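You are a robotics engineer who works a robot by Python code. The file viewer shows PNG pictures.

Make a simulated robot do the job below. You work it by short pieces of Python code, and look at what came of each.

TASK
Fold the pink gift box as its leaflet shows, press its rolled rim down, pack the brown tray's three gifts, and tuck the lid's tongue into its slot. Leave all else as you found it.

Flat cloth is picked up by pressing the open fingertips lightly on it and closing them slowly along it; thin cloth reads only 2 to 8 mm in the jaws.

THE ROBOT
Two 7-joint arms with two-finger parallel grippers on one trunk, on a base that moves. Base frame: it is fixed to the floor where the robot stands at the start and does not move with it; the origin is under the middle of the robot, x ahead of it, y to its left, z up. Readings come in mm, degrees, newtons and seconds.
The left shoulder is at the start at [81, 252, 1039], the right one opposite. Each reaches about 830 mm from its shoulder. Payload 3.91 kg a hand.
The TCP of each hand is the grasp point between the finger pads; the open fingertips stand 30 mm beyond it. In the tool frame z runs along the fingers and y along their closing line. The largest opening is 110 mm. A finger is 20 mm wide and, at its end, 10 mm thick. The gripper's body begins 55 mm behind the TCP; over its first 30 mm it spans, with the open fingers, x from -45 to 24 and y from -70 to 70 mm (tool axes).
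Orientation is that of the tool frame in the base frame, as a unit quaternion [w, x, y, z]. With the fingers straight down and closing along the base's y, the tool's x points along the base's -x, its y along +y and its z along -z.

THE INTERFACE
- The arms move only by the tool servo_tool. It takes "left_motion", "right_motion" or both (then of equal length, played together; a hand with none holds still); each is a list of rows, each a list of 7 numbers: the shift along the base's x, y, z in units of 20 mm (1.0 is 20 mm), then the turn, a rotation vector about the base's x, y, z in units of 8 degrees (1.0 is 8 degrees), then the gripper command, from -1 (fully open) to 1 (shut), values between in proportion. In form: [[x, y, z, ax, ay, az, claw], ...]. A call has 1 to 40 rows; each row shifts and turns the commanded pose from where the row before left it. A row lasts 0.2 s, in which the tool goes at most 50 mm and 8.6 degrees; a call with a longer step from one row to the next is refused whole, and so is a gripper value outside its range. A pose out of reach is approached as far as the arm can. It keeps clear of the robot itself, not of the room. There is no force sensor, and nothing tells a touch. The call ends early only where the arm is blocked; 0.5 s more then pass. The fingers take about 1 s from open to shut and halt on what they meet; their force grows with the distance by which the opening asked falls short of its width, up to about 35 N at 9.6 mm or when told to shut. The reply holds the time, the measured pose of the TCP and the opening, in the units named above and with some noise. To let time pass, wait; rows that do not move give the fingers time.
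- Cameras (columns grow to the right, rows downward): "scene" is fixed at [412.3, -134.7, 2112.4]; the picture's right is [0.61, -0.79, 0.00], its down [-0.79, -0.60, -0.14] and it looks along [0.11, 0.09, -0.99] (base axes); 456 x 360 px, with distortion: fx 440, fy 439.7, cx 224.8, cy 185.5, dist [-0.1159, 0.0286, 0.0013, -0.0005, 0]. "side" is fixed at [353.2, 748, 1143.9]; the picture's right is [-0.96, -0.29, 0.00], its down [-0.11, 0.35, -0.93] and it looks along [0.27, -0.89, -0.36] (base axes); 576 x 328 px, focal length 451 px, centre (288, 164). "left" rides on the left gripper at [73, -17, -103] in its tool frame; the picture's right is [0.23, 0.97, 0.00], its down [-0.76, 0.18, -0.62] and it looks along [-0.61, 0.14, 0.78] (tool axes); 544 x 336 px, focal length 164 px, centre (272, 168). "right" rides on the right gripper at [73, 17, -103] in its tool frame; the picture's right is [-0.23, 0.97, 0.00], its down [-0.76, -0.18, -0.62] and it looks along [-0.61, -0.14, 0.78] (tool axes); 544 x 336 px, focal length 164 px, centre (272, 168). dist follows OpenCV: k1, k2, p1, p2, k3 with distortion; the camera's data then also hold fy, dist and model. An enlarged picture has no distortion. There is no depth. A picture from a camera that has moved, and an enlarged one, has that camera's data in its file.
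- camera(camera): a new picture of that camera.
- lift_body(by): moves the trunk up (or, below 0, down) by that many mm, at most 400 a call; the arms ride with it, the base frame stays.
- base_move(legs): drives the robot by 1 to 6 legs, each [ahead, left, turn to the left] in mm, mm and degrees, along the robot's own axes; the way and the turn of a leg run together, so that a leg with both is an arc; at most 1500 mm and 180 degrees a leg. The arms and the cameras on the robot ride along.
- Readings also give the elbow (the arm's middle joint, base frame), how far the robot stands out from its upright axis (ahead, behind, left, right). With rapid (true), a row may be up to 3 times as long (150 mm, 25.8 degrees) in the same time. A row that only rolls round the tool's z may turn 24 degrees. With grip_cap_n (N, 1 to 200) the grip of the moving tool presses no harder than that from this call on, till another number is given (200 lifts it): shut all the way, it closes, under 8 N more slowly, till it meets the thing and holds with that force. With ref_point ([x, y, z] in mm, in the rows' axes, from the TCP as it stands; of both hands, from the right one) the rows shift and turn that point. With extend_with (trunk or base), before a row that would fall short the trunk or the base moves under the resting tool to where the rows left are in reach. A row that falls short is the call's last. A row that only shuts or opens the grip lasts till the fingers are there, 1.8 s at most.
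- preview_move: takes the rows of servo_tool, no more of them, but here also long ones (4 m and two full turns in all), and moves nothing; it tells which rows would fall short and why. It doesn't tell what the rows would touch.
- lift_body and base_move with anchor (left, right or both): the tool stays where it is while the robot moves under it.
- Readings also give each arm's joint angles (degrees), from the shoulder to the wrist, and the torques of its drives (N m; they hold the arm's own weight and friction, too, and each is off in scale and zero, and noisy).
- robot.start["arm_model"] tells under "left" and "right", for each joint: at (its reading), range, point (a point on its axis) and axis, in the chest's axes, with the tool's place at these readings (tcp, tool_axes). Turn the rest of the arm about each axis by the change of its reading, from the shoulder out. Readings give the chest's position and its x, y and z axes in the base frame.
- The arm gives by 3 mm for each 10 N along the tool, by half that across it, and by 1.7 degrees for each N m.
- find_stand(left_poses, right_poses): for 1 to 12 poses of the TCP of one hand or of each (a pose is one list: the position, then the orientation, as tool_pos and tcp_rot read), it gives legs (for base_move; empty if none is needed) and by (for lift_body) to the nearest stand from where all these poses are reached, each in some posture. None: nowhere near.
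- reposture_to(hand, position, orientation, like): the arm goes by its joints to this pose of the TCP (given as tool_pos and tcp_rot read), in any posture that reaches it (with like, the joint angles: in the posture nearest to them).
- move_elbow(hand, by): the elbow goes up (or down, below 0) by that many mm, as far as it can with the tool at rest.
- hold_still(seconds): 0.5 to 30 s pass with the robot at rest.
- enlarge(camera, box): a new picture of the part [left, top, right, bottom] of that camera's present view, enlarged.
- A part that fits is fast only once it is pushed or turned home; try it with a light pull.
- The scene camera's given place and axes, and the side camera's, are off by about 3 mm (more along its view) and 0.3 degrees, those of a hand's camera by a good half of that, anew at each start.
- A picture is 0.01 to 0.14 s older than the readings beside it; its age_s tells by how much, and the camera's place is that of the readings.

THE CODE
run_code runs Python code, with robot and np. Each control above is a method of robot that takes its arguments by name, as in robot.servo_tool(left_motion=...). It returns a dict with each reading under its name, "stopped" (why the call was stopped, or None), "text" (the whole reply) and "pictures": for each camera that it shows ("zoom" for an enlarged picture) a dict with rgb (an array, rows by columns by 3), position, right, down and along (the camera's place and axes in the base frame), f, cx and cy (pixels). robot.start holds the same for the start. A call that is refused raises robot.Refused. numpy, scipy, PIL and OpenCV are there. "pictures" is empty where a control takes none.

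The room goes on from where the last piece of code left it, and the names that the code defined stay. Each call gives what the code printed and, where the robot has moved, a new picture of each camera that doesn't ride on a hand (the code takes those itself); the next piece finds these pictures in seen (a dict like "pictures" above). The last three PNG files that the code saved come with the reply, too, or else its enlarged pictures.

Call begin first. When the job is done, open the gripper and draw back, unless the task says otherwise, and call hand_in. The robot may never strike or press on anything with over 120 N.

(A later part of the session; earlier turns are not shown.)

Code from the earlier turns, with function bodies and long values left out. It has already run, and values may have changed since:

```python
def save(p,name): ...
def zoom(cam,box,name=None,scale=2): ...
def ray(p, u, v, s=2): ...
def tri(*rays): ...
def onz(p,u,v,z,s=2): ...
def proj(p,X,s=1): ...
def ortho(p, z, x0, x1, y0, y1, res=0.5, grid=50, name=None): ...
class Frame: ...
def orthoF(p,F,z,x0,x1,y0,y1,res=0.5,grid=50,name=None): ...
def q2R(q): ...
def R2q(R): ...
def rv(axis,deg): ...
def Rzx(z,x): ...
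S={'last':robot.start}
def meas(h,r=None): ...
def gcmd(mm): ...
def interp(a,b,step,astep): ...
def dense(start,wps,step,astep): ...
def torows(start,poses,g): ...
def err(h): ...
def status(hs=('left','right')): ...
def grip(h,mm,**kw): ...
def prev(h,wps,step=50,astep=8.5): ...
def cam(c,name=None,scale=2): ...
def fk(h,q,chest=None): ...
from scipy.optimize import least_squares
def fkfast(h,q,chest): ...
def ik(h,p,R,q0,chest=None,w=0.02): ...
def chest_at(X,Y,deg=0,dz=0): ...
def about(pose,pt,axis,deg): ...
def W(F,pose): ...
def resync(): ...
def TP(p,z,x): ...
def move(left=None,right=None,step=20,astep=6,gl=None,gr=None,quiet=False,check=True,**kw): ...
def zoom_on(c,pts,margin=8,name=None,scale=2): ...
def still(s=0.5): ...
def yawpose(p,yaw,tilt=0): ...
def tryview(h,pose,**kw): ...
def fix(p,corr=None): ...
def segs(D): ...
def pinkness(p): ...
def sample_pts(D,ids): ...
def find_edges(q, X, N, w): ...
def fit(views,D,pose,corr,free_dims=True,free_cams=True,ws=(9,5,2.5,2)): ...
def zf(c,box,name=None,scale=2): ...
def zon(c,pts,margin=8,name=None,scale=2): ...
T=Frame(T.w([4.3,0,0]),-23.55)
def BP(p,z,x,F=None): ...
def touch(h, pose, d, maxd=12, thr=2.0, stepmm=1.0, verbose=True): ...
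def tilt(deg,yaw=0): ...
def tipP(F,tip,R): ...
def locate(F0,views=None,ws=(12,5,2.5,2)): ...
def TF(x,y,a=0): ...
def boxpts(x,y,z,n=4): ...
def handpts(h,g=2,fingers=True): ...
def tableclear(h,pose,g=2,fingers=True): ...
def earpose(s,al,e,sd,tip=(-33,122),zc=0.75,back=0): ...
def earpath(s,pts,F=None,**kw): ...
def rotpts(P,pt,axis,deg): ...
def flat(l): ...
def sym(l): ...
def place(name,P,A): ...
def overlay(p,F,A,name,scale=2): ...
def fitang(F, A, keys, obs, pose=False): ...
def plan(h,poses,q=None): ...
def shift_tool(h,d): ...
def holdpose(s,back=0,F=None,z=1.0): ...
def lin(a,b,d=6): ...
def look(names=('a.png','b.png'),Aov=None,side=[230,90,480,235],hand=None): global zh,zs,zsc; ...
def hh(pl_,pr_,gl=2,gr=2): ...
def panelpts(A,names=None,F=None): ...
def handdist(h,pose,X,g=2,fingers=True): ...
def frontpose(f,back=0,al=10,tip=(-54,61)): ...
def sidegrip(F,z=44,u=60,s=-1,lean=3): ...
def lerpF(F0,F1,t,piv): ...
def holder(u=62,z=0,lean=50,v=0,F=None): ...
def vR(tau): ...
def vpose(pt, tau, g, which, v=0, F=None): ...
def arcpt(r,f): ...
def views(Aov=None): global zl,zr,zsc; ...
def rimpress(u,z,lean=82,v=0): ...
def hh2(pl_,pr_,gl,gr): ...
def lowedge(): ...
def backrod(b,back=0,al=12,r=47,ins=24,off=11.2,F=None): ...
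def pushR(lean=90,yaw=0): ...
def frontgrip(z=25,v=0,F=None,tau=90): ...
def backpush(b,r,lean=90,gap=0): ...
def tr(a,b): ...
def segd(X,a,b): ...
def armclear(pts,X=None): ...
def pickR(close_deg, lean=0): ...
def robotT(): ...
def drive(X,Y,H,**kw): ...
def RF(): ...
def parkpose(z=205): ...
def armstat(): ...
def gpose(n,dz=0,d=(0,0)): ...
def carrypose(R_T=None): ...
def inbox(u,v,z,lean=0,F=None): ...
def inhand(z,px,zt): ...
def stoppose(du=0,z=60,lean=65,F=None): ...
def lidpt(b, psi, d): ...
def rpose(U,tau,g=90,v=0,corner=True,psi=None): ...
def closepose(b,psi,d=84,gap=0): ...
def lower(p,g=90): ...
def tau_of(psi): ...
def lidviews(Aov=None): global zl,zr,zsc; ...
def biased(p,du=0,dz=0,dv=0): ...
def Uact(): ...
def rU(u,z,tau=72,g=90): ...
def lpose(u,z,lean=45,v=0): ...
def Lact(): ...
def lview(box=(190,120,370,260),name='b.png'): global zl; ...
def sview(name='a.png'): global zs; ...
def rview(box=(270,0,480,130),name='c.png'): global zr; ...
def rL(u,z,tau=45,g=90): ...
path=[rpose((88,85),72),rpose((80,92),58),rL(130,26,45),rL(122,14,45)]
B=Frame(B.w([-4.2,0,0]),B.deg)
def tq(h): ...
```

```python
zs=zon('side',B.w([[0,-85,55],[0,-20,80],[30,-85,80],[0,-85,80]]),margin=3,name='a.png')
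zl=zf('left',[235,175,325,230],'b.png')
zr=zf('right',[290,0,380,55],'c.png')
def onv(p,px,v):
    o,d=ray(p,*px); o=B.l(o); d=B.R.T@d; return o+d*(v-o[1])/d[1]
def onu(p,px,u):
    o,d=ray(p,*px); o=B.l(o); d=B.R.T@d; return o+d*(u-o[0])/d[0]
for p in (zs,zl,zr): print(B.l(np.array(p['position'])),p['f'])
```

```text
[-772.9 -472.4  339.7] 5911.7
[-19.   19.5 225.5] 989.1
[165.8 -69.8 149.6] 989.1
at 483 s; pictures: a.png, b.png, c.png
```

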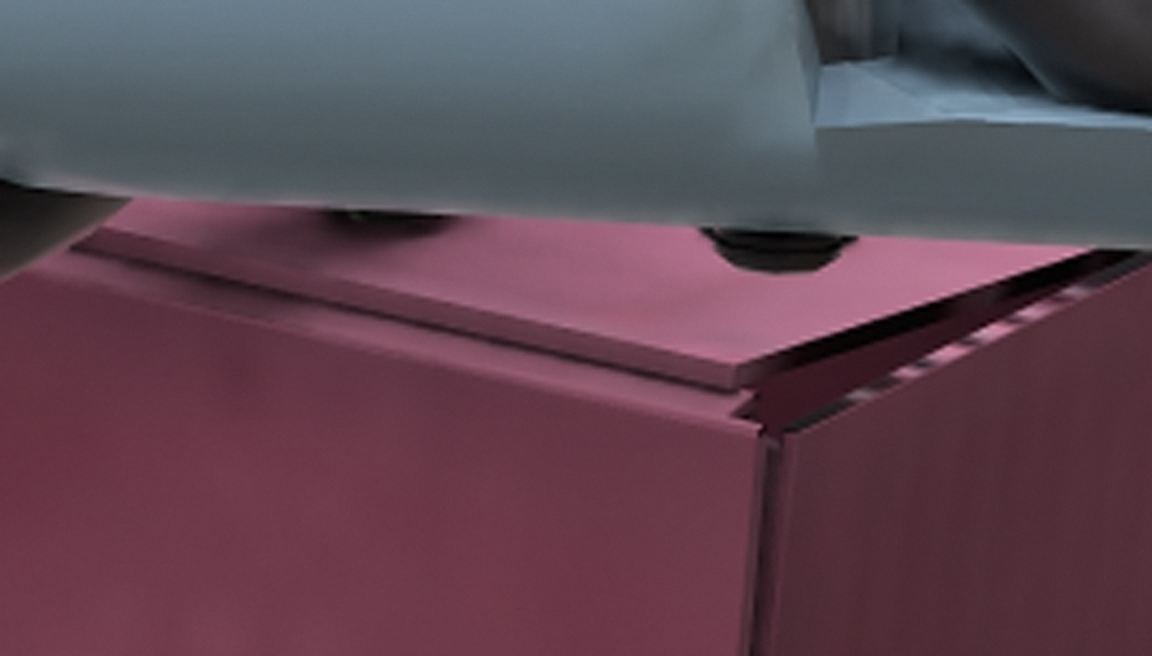

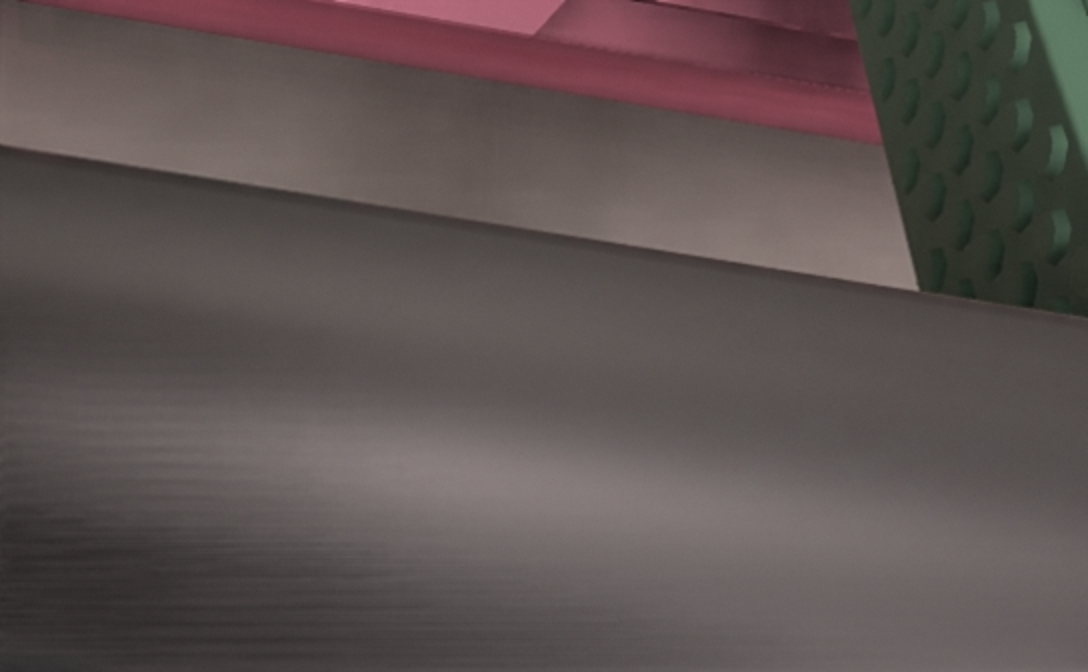

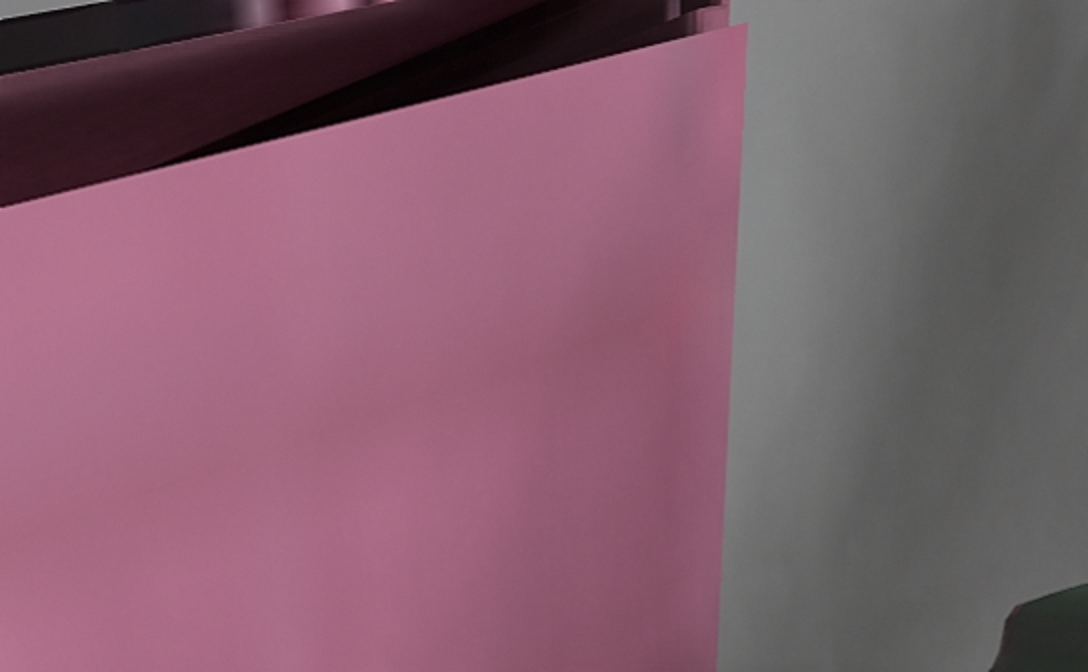

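```python
def corner(name='a.png'):
    global zs
    zs=zon('side',B.w([[-5,-85,55],[0,-20,80],[30,-85,80],[0,-85,80]]),margin=3,name=name)
move(right=[biased(rL(112,11.5,45),0,0,1.5)],step=1.5,quiet=True); print(Uact(),err('right')[0],'L',Lact()[0],err('left'),tq('left'),tq('right'))
zr=zf('right',[70,0,470,247],'c.png'); lview(); corner();
```

```text
[array([48.8, -0.5, 75.9]), array([113.1,  -0.3,  13.3])] [-1.9  0.3  1.6] L [18.9  0.5 70.4] (array([ 0.2, -0.5,  7.1]), array([-1. ,  0.4,  0.1])) [('left_joint torques', array([12.6,  0.6,  1.5, -0.1, -1.2,  1.2, -0.1]))] [('right_joint torques', array([13.1, -0.8,  4.9,  1.4,  0.9,  0.8,  0.1]))]
at 484 s; pictures: scene, side, c.png, b.png, a.png
```

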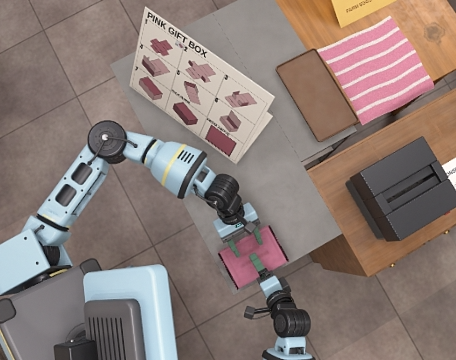

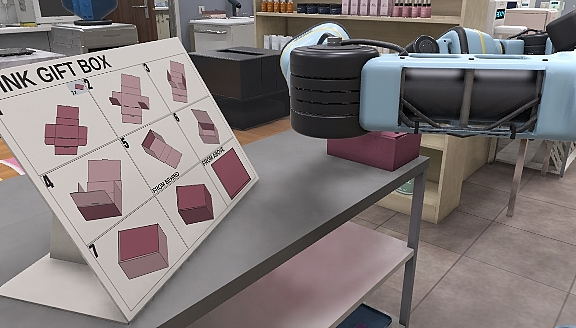

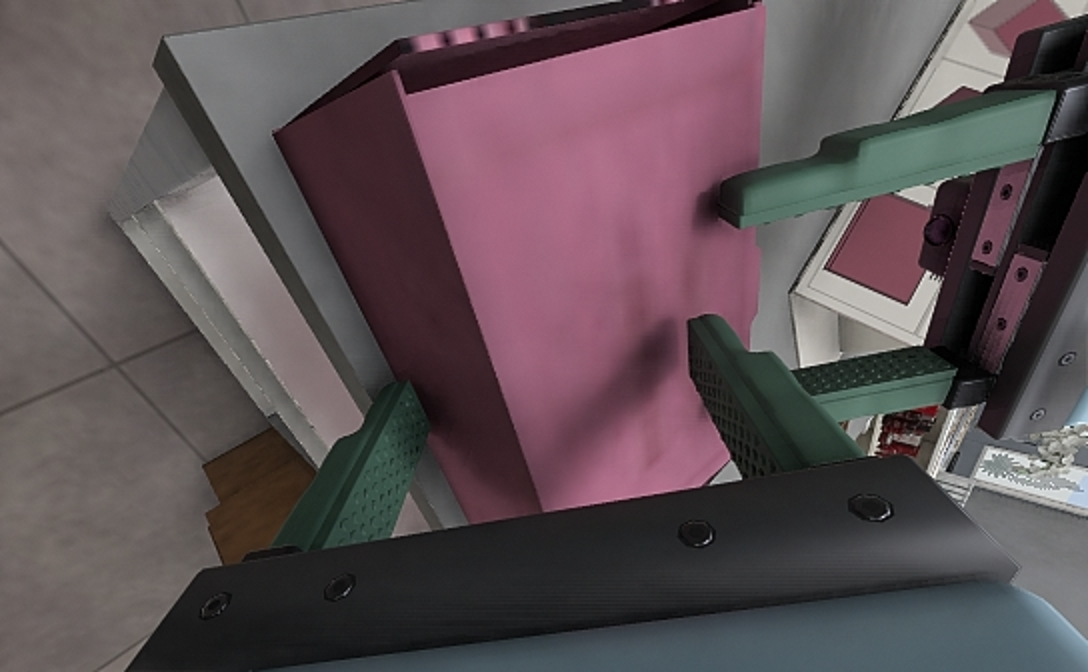

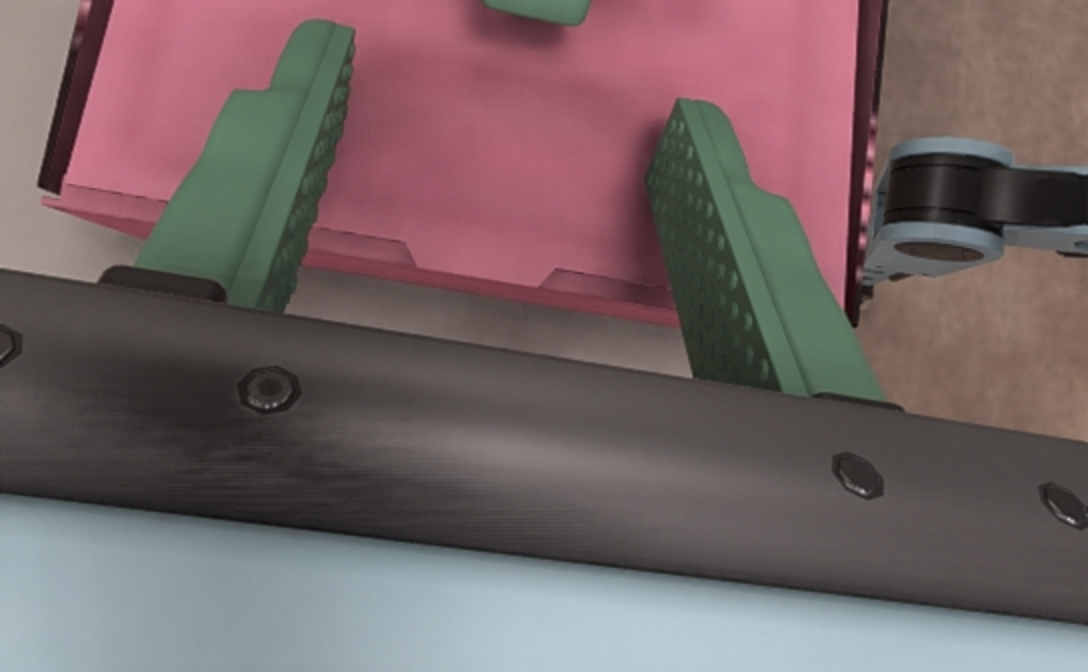

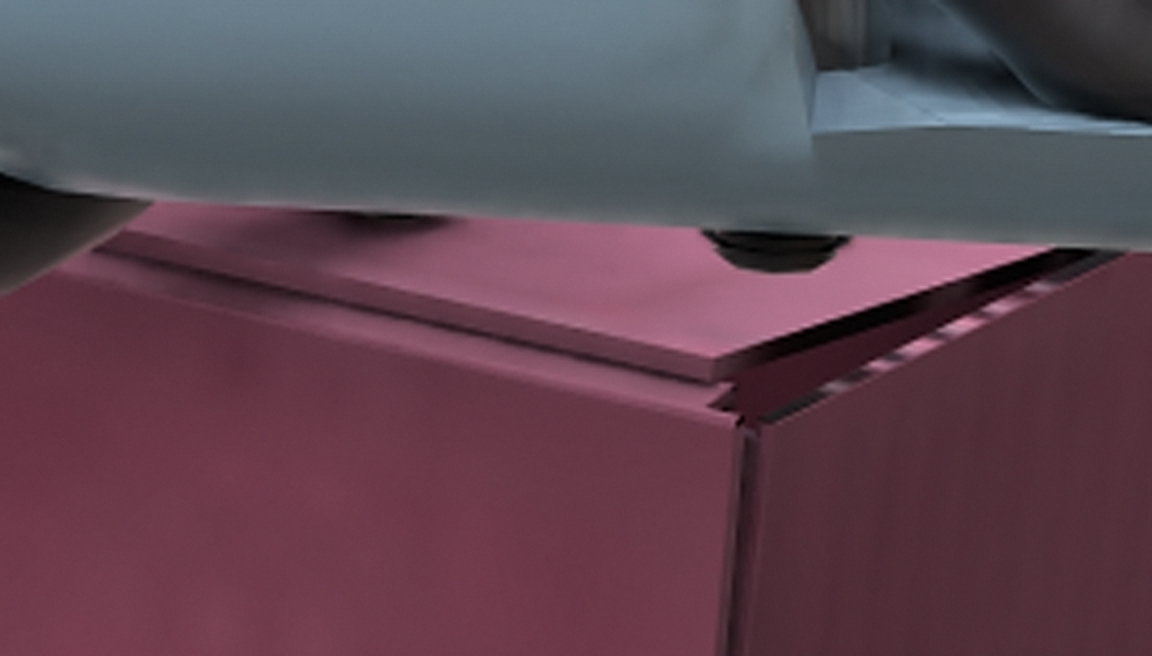

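```python
B=Frame(B.w([-2.0,0,0]),B.deg); print(T.l(B.o))
move(right=[biased(rL(116,11.5,48.5),0,0,1.5)],step=2,astep=1.5,quiet=True); print(Uact(),err('right')[0])
move(left=[lpose(18,80,45),lpose(12,92,45),lpose(-14,88,62),lpose(-14,74,62)],step=6,astep=4,quiet=True); print(Lact(),err('left'))
zr=zf('right',[70,0,470,247],'c.png'); lview((160,80,400,240)); sview();
```

```text
[101.7 -50.9   0. ]
[array([46.5, -0.1, 73.2]), array([114.3,   0.1,  14.3])] [-0.5  2.5  2.6]
(array([-14.1,   0.1,  71.9]), array([-4.6,  0.1, 89.5])) (array([ 0.1, -0. , -2. ]), array([ 0.2, -0.1,  0.1]))
at 488 s; pictures: scene, side, c.png, b.png, a.png
```

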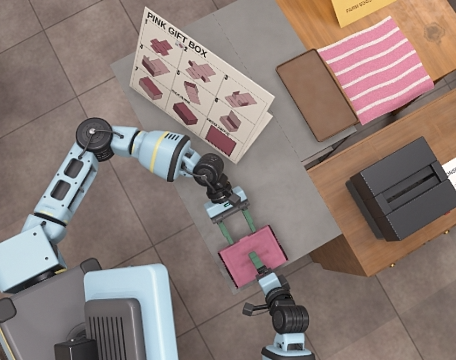

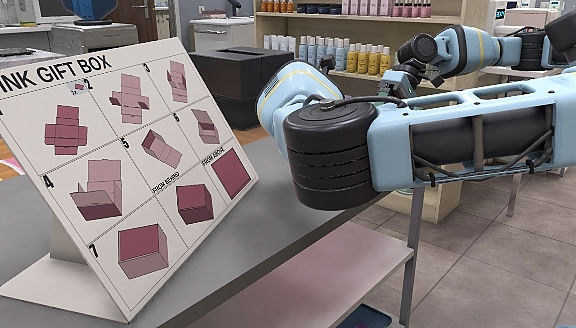

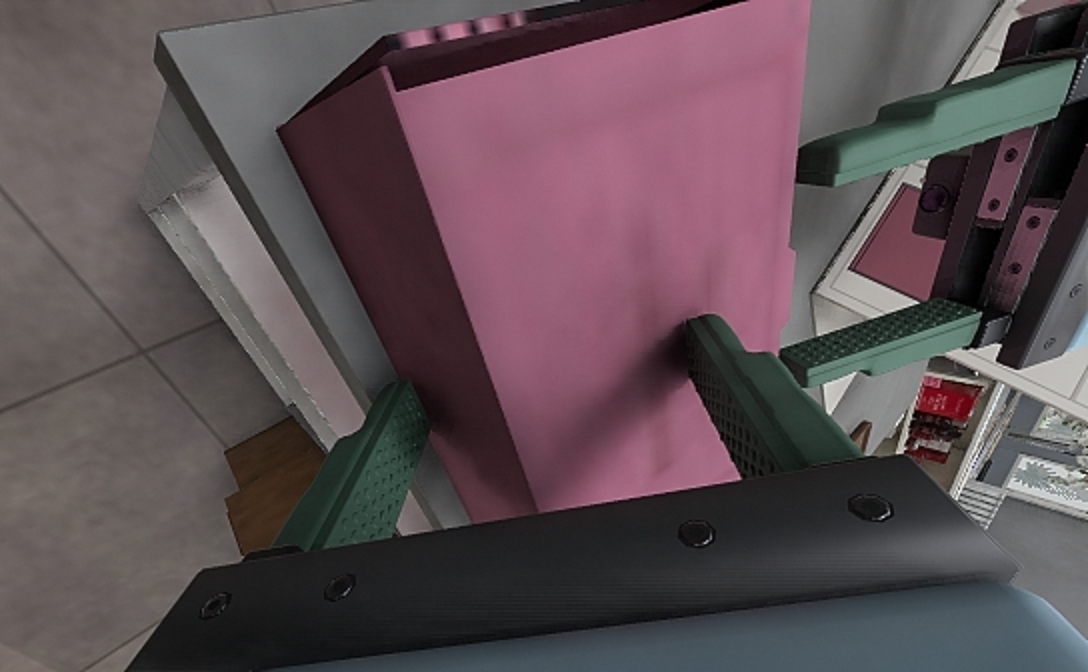

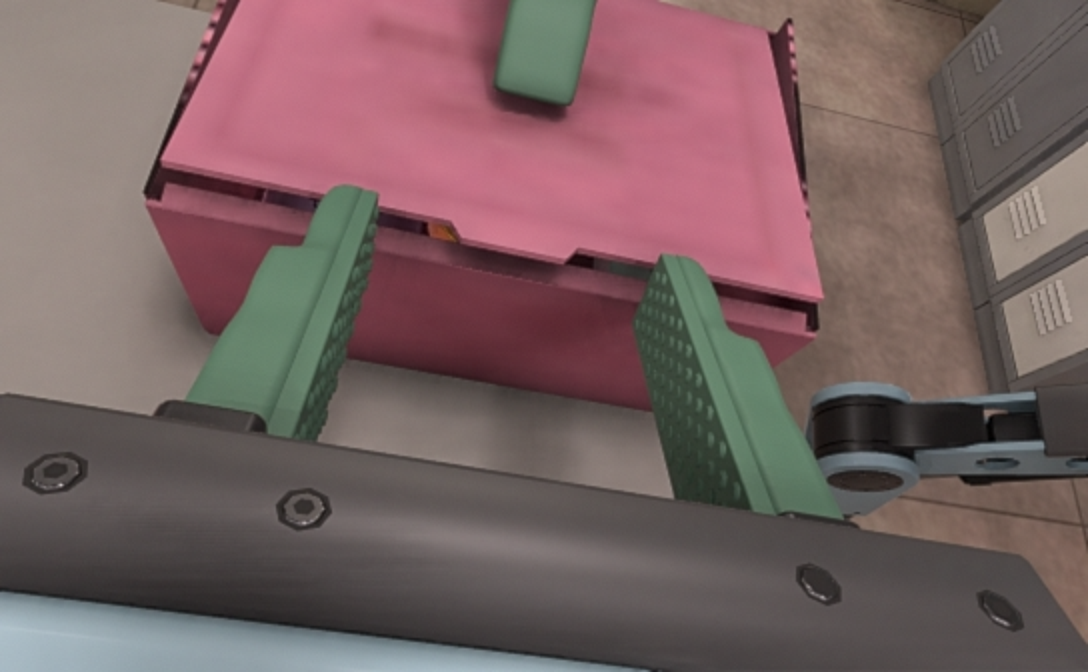

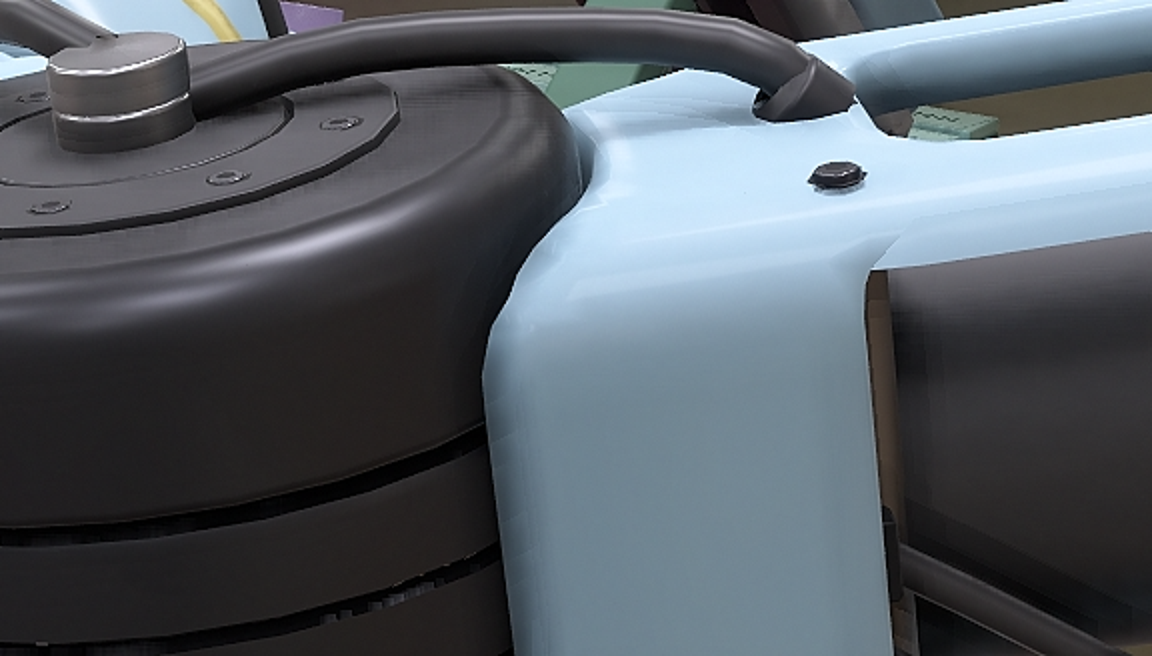

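```python
move(left=[lpose(-4,73.5,62)],step=3,quiet=True); print(Lact(),err('left'),tq('left'))
move(left=[lpose(5,73.5,62)],step=2,quiet=True); print(Lact(),err('left'),tq('left')); print(Uact(),err('right')[0],tq('right'))
zr=zf('right',[70,0,470,247],'c.png'); lview((160,60,400,220));
zsc=zon('scene',B.w([[-20,90,0],[-20,-90,0],[140,90,0],[140,-90,0],[60,90,90],[60,-90,90]]),name='a.png')
```

```text
(array([-6.2,  0.6, 72.1]), array([ 3.3,  0.6, 89.7])) (array([ 1.3,  1.7, -1.3]), array([ 0.3, -0.1,  0.2])) [('left_joint torques', array([20.2,  0.2,  9.6,  1.2,  0.5, -0.5,  0.1]))]
(array([ 0.3,  1. , 73. ]), array([ 9.9,  1. , 90.6])) (array([ 2.7,  3.7, -0.3]), array([ 0.4, -0.3,  0.2])) [('left_joint torques', array([19.8, -4.3,  9. ,  2.6,  0.8, -0.8,  0.1]))]
[array([49.7,  1.3, 75. ]), array([117.7,   1.4,  15.9])] [-0.7 -1.   4.3] [('right_joint torques', array([12.5, -3.1,  4.3,  2.5,  1. ,  0.8,  0.1]))]
at 490 s; pictures: scene, side, c.png, b.png, a.png
```

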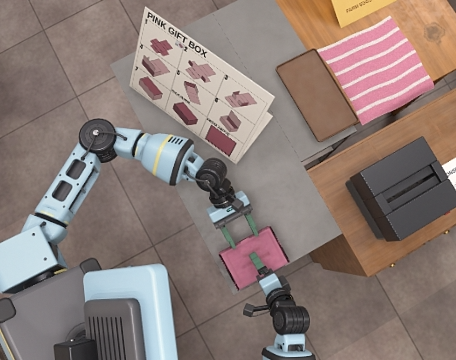

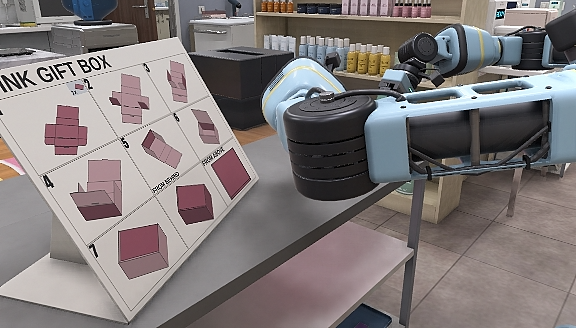

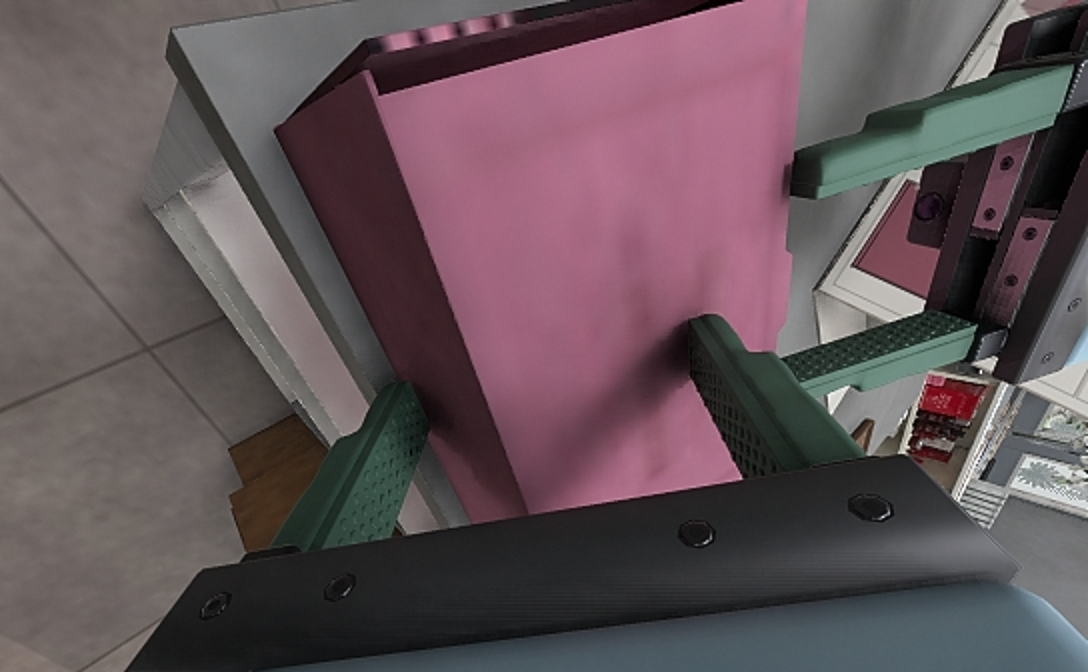

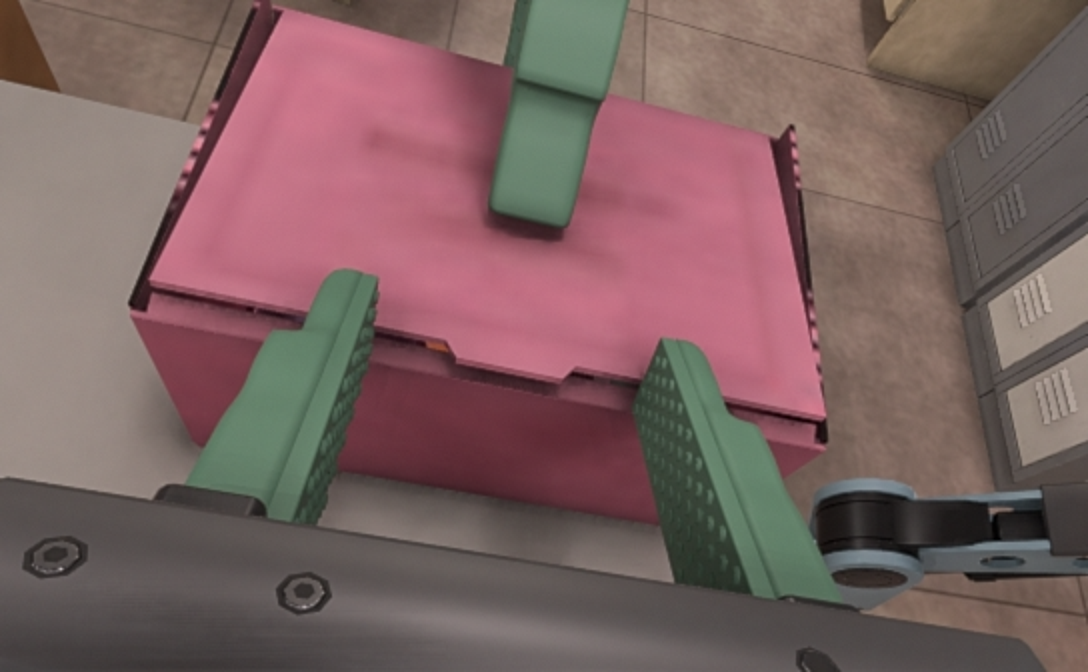

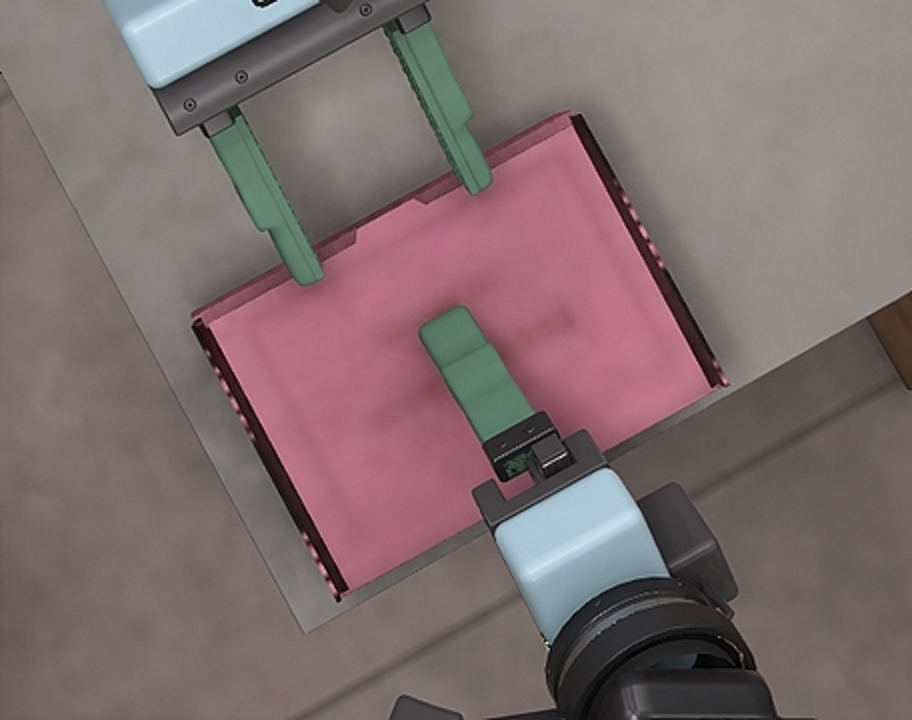

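```python
from scipy.spatial.transform import Rotation as Rot
def fit6(obs):
    def res(x):
        R=Rot.from_rotvec(np.radians(x[3:6])).as_matrix(); c=np.array([115,0,0.]); out=[]
        for p,px,P in obs:
            o,d=ray(p,*px); X=B.w(R@(np.array(P,float)-c)+c+x[:3]); out.append(np.cross(X-o,d))
        return np.concatenate(out)
    s=least_squares(res,np.zeros(6)); print(np.round(s.x,1),np.round(np.linalg.norm(s.fun.reshape(-1,3),axis=1),1)); return s.x
fit6([(zr,(275,130),(115,-80.6,0)),(zr,(368,40),(113.8,-82,67.5)),(zl,(131,314),(-3,81,68)),(zl,(825,448),(-3,-81,68)),(zl,(195,443),(-1.5,81,0)),(zl,(793,126),(113.8,-81.5,67.5)),(zsc,(192,315),(-3,-81,68)),(zsc,(570,111),(-3,81,68))])
zr2=zf('right',[160,0,250,55],'c.png')
zl2=zf('left',[300,70,390,125],'b.png')
zl3=zf('left',[175,40,265,95],'a.png')
```

```text
[1.7 2.4 4.  1.3 1.4 0.3] [2.1 1.5 1.9 1.6 1.9 0.4 1.1 1.7]
at 490 s; pictures: c.png, b.png, a.png
```

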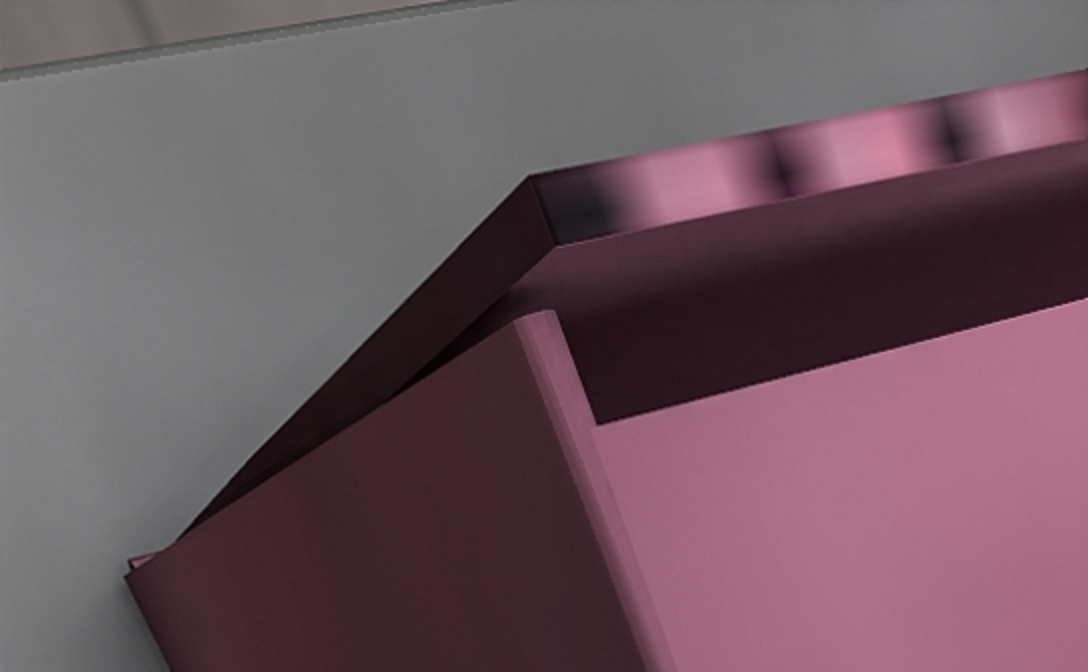

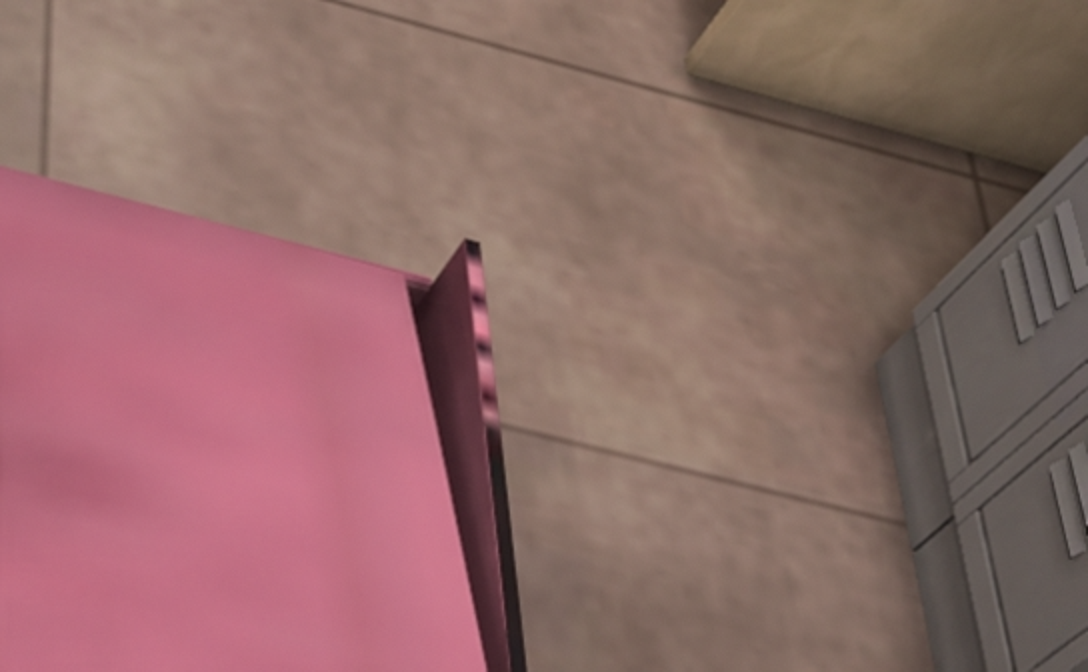

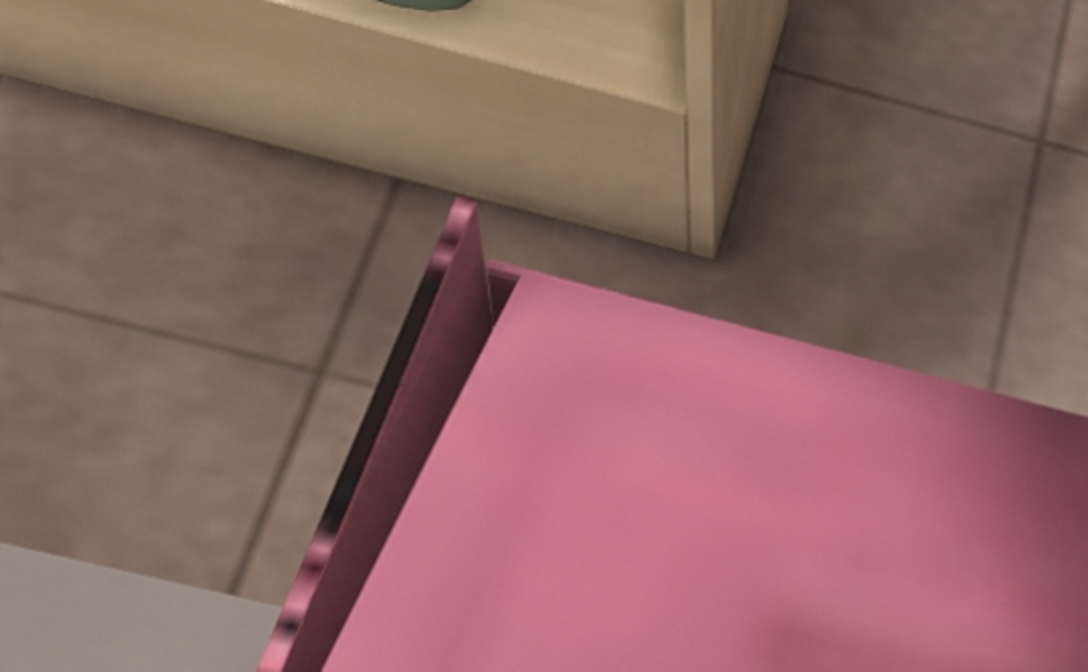

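```python
move(left=[lpose(-10,75,62),lpose(-12,79,62)],step=3,quiet=True); print(Lact(),err('left'),tq('left'))
move(right=[biased(rL(116.5,10,45),0,0,1.5)],step=2,astep=1.5,quiet=True); print(Uact(),err('right')[0],tq('right'))
zr=zf('right',[70,0,470,247],'c.png'); lview((160,60,400,220));
zsc=zon('scene',B.w([[-20,90,0],[-20,-90,0],[140,90,0],[140,-90,0],[60,90,90],[60,-90,90]]),name='a.png')
```

```text
(array([-12.1,   0.2,  77.2]), array([-2.7,  0.2, 94.9])) (array([ 0.1,  0. , -1.7]), array([ 0.1, -0.1,  0.2])) [('left_joint torques', array([20. ,  2. ,  9.5,  1.6,  0.3, -0.5,  0.1]))]
[array([51. , -0.1, 75.9]), array([114.4,   0.3,  12.7])] [-0.6  2.5  2.5] [('right_joint torques', array([12.6,  1.7,  4.8,  1.1,  0.4,  0.4, -0. ]))]
at 493 s; pictures: scene, side, c.png, b.png, a.png
```

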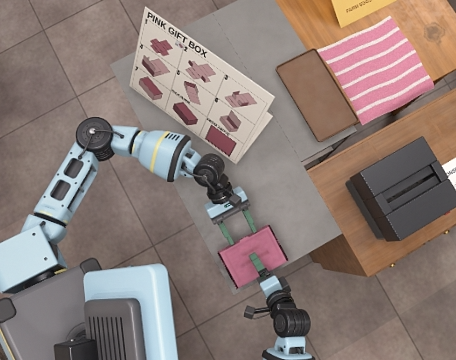

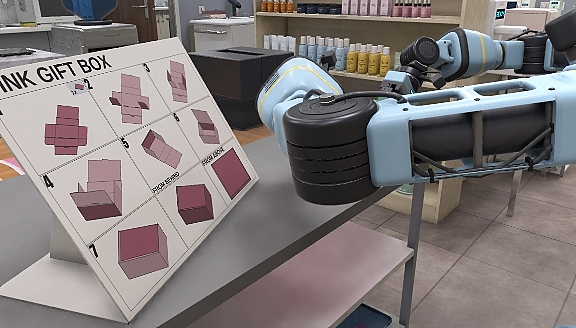

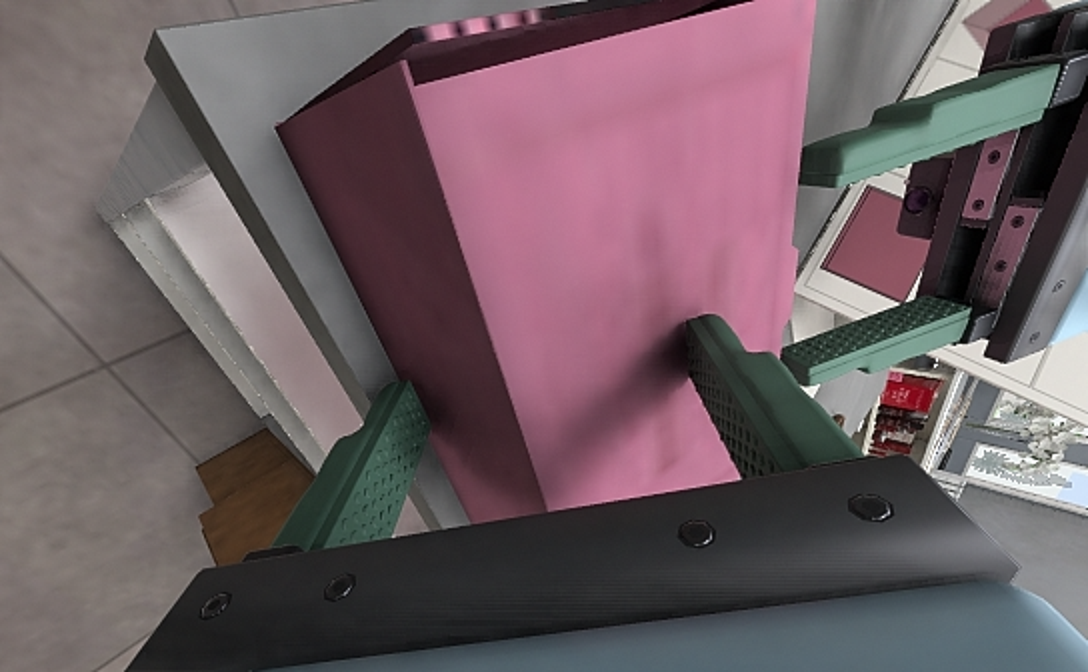

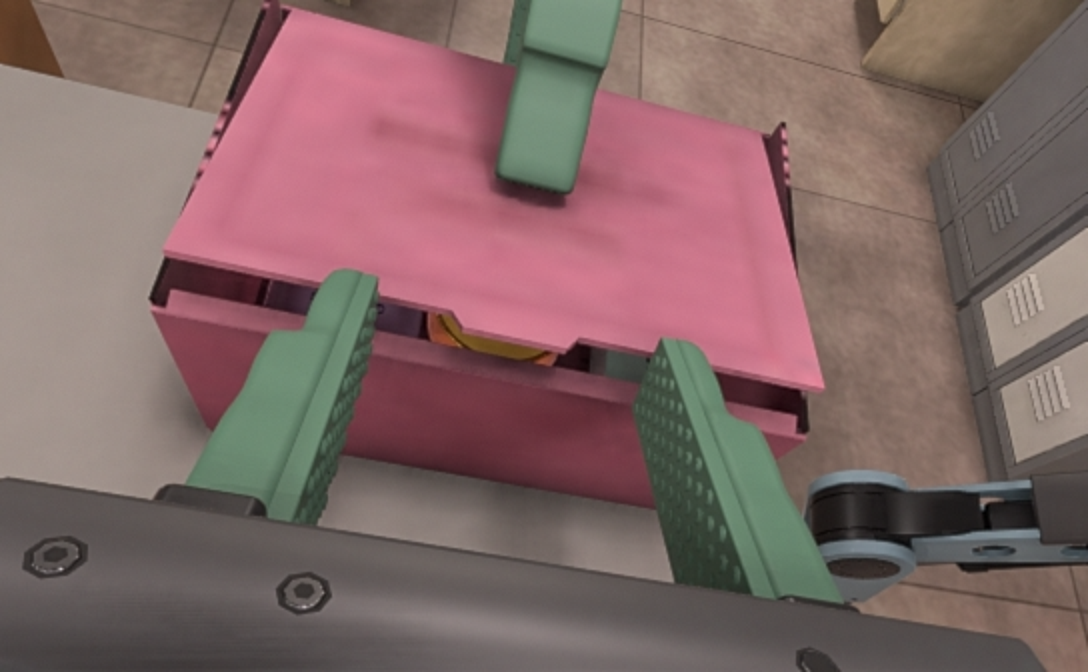

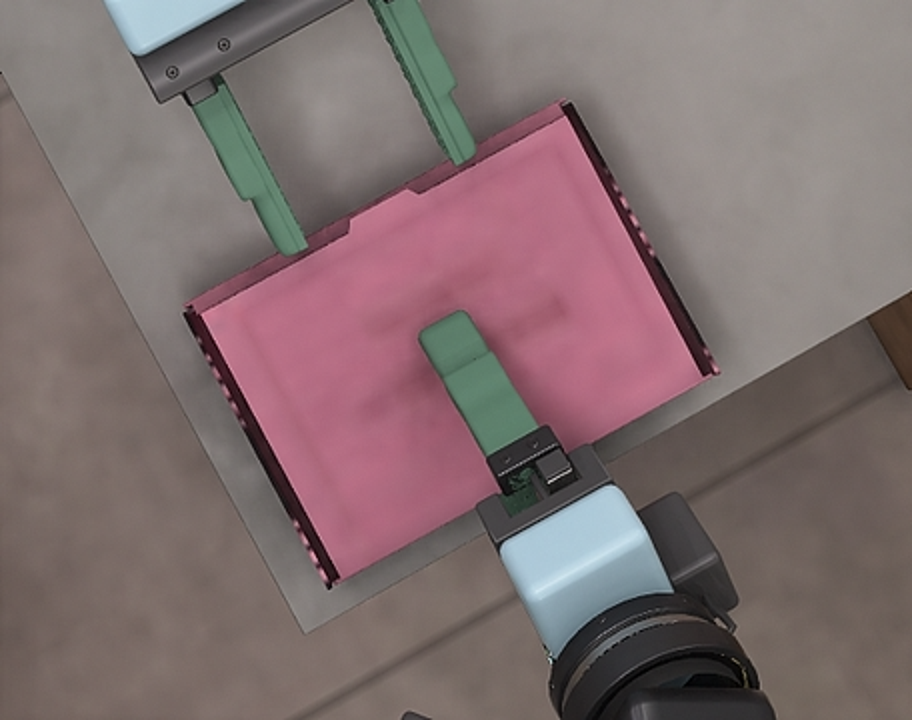

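```python
fit6([(zr,(276,126),(115,-80.6,0)),(zr,(413,28),(113.8,-82,67.5)),(zl,(150,307),(-3,81,68)),(zl,(806,437),(-3,-81,68)),(zl,(208,428),(-1.5,81,0)),(zl,(783,124),(113.8,-81.5,67.5)),(zsc,(186,305),(-3,-81,68)),(zsc,(563,100),(-3,81,68))])
print('lid corner',tri([(zl,164,252),(zsc,566,118)]) if False else onv(zl,(164,252),77.1),onv(zl,(823,386),-77.1))
move(left=[lpose(-3,79,62)],step=3,quiet=True); print(Lact(),err('left'),tq('left'))
move(left=[lpose(5,79,62)],step=2,quiet=True); print(Lact(),err('left'),tq('left')); print(Uact(),err('right')[0],tq('right'))
zr=zf('right',[70,0,470,247],'c.png'); lview((160,60,400,220));
zsc=zon('scene',B.w([[-20,90,0],[-20,-90,0],[140,90,0],[140,-90,0],[60,90,90],[60,-90,90]]),name='a.png')
```

```text
[-2.   1.8  2.9  1.  -0.   0.2] [1.6 1.  1.7 0.7 1.6 0.2 0.2 1.4]
lid corner [-1.8 77.1 88.4] [  3.4 -77.1  82.8]
(array([-4.1,  1.4, 77.3]), array([ 5.4,  1.4, 94.9])) (array([ 1.6,  0.3, -1.6]), array([ 0.3, -0.1,  0.2])) [('left_joint torques', array([20.5,  0.9,  8.9,  1.6,  0.5, -0.4,  0.1]))]
(array([ 3.9,  0.4, 76.6]), array([13.4,  0.5, 94.2])) (array([ 0.7,  0.7, -2.3]), array([ 0.3, -0.1,  0.3])) [('left_joint torques', array([20.2, -0.1,  9.5,  1.1,  0.5, -0.5,  0. ]))]
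[array([51.9, -0. , 76.2]), array([115.6,   0.5,  12.9])] [-0.8  1.5  2.8] [('right_joint torques', array([12.3, -0.7,  4.5,  1.4,  0.5,  0.5,  0. ]))]
at 495 s; pictures: scene, side, c.png, b.png, a.png
```

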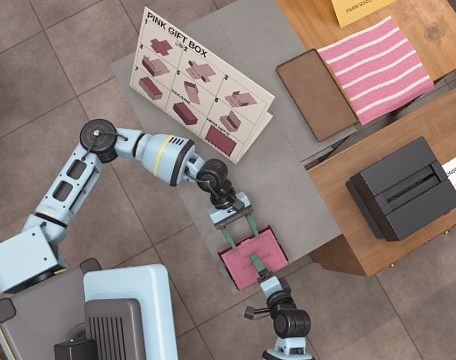

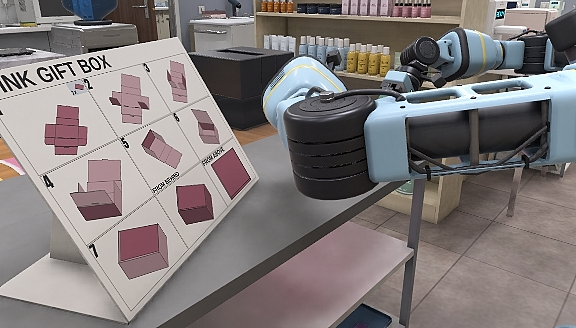

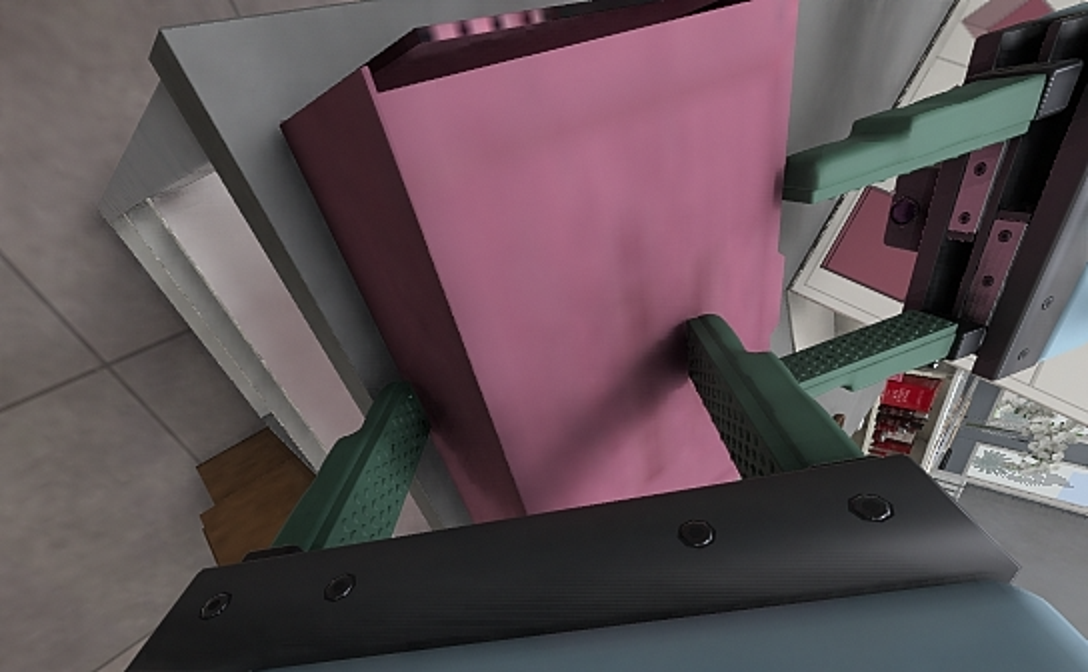

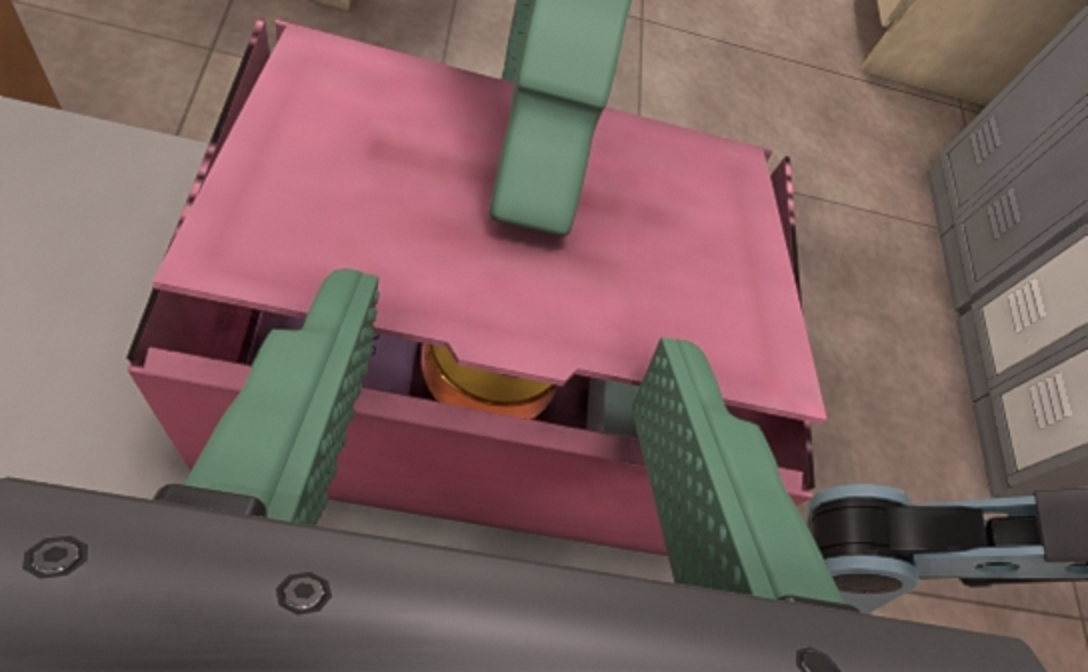

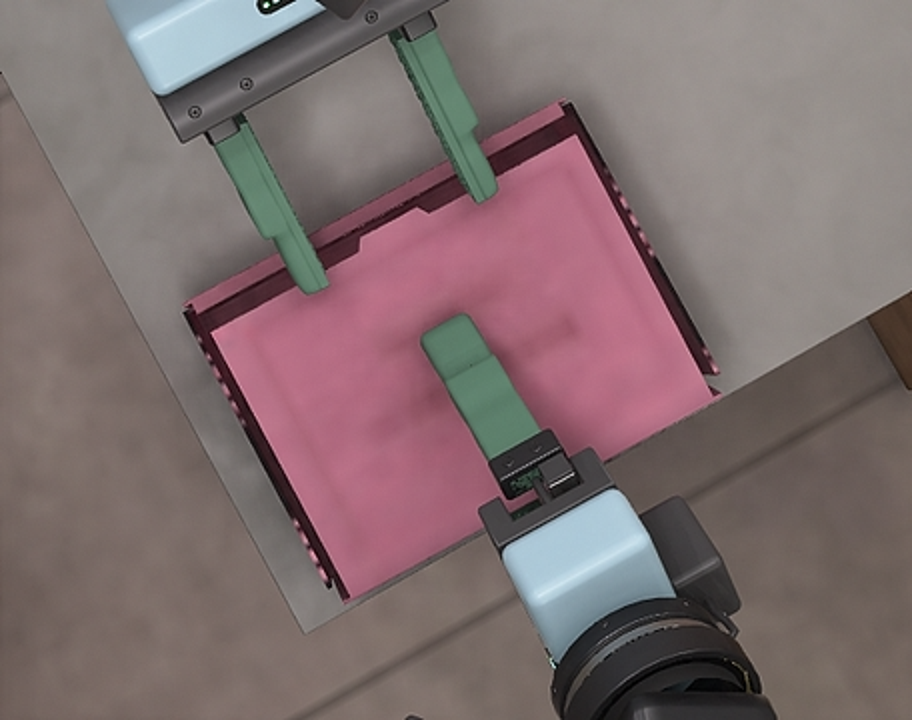

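```python
move(left=[lpose(10,78,62)],step=2,quiet=True); print(Lact(),err('left'),tq('left'))
move(left=[lpose(11,71,60)],step=2,astep=1,quiet=True); print(Lact(),err('left'),tq('left')); print(Uact(),err('right')[0],tq('right'))
zr=zf('right',[200,0,480,173],'c.png'); lview((160,60,400,220));
zsc=zon('scene',B.w([[-20,90,0],[-20,-90,0],[140,90,0],[140,-90,0],[60,90,90],[60,-90,90]]),name='a.png')
```

```text
(array([ 9.1, -0. , 75.7]), array([18.6,  0. , 93.3])) (array([ 0.1,  0.8, -2.2]), array([ 0.2, -0.2,  0.3])) [('left_joint torques', array([19.7,  0.1,  9.2,  1.7,  0.4, -0.4, -0. ]))]
(array([10.1,  1.3, 70.9]), array([20.1,  1.3, 88.2])) (array([ 1.5,  0.3, -0.1]), array([ 0. , -0.1,  0. ])) [('left_joint torques', array([19. ,  0.4,  9.5,  0.7,  0.4, -0.3,  0. ]))]
[array([51. , -0.7, 75.5]), array([114.6,  -0.1,  12.5])] [-1.   2.6  2.3] [('right_joint torques', array([12.7,  1.6,  5. ,  1. ,  0.6,  0.5, -0. ]))]
at 498 s; pictures: scene, side, c.png, b.png, a.png
```

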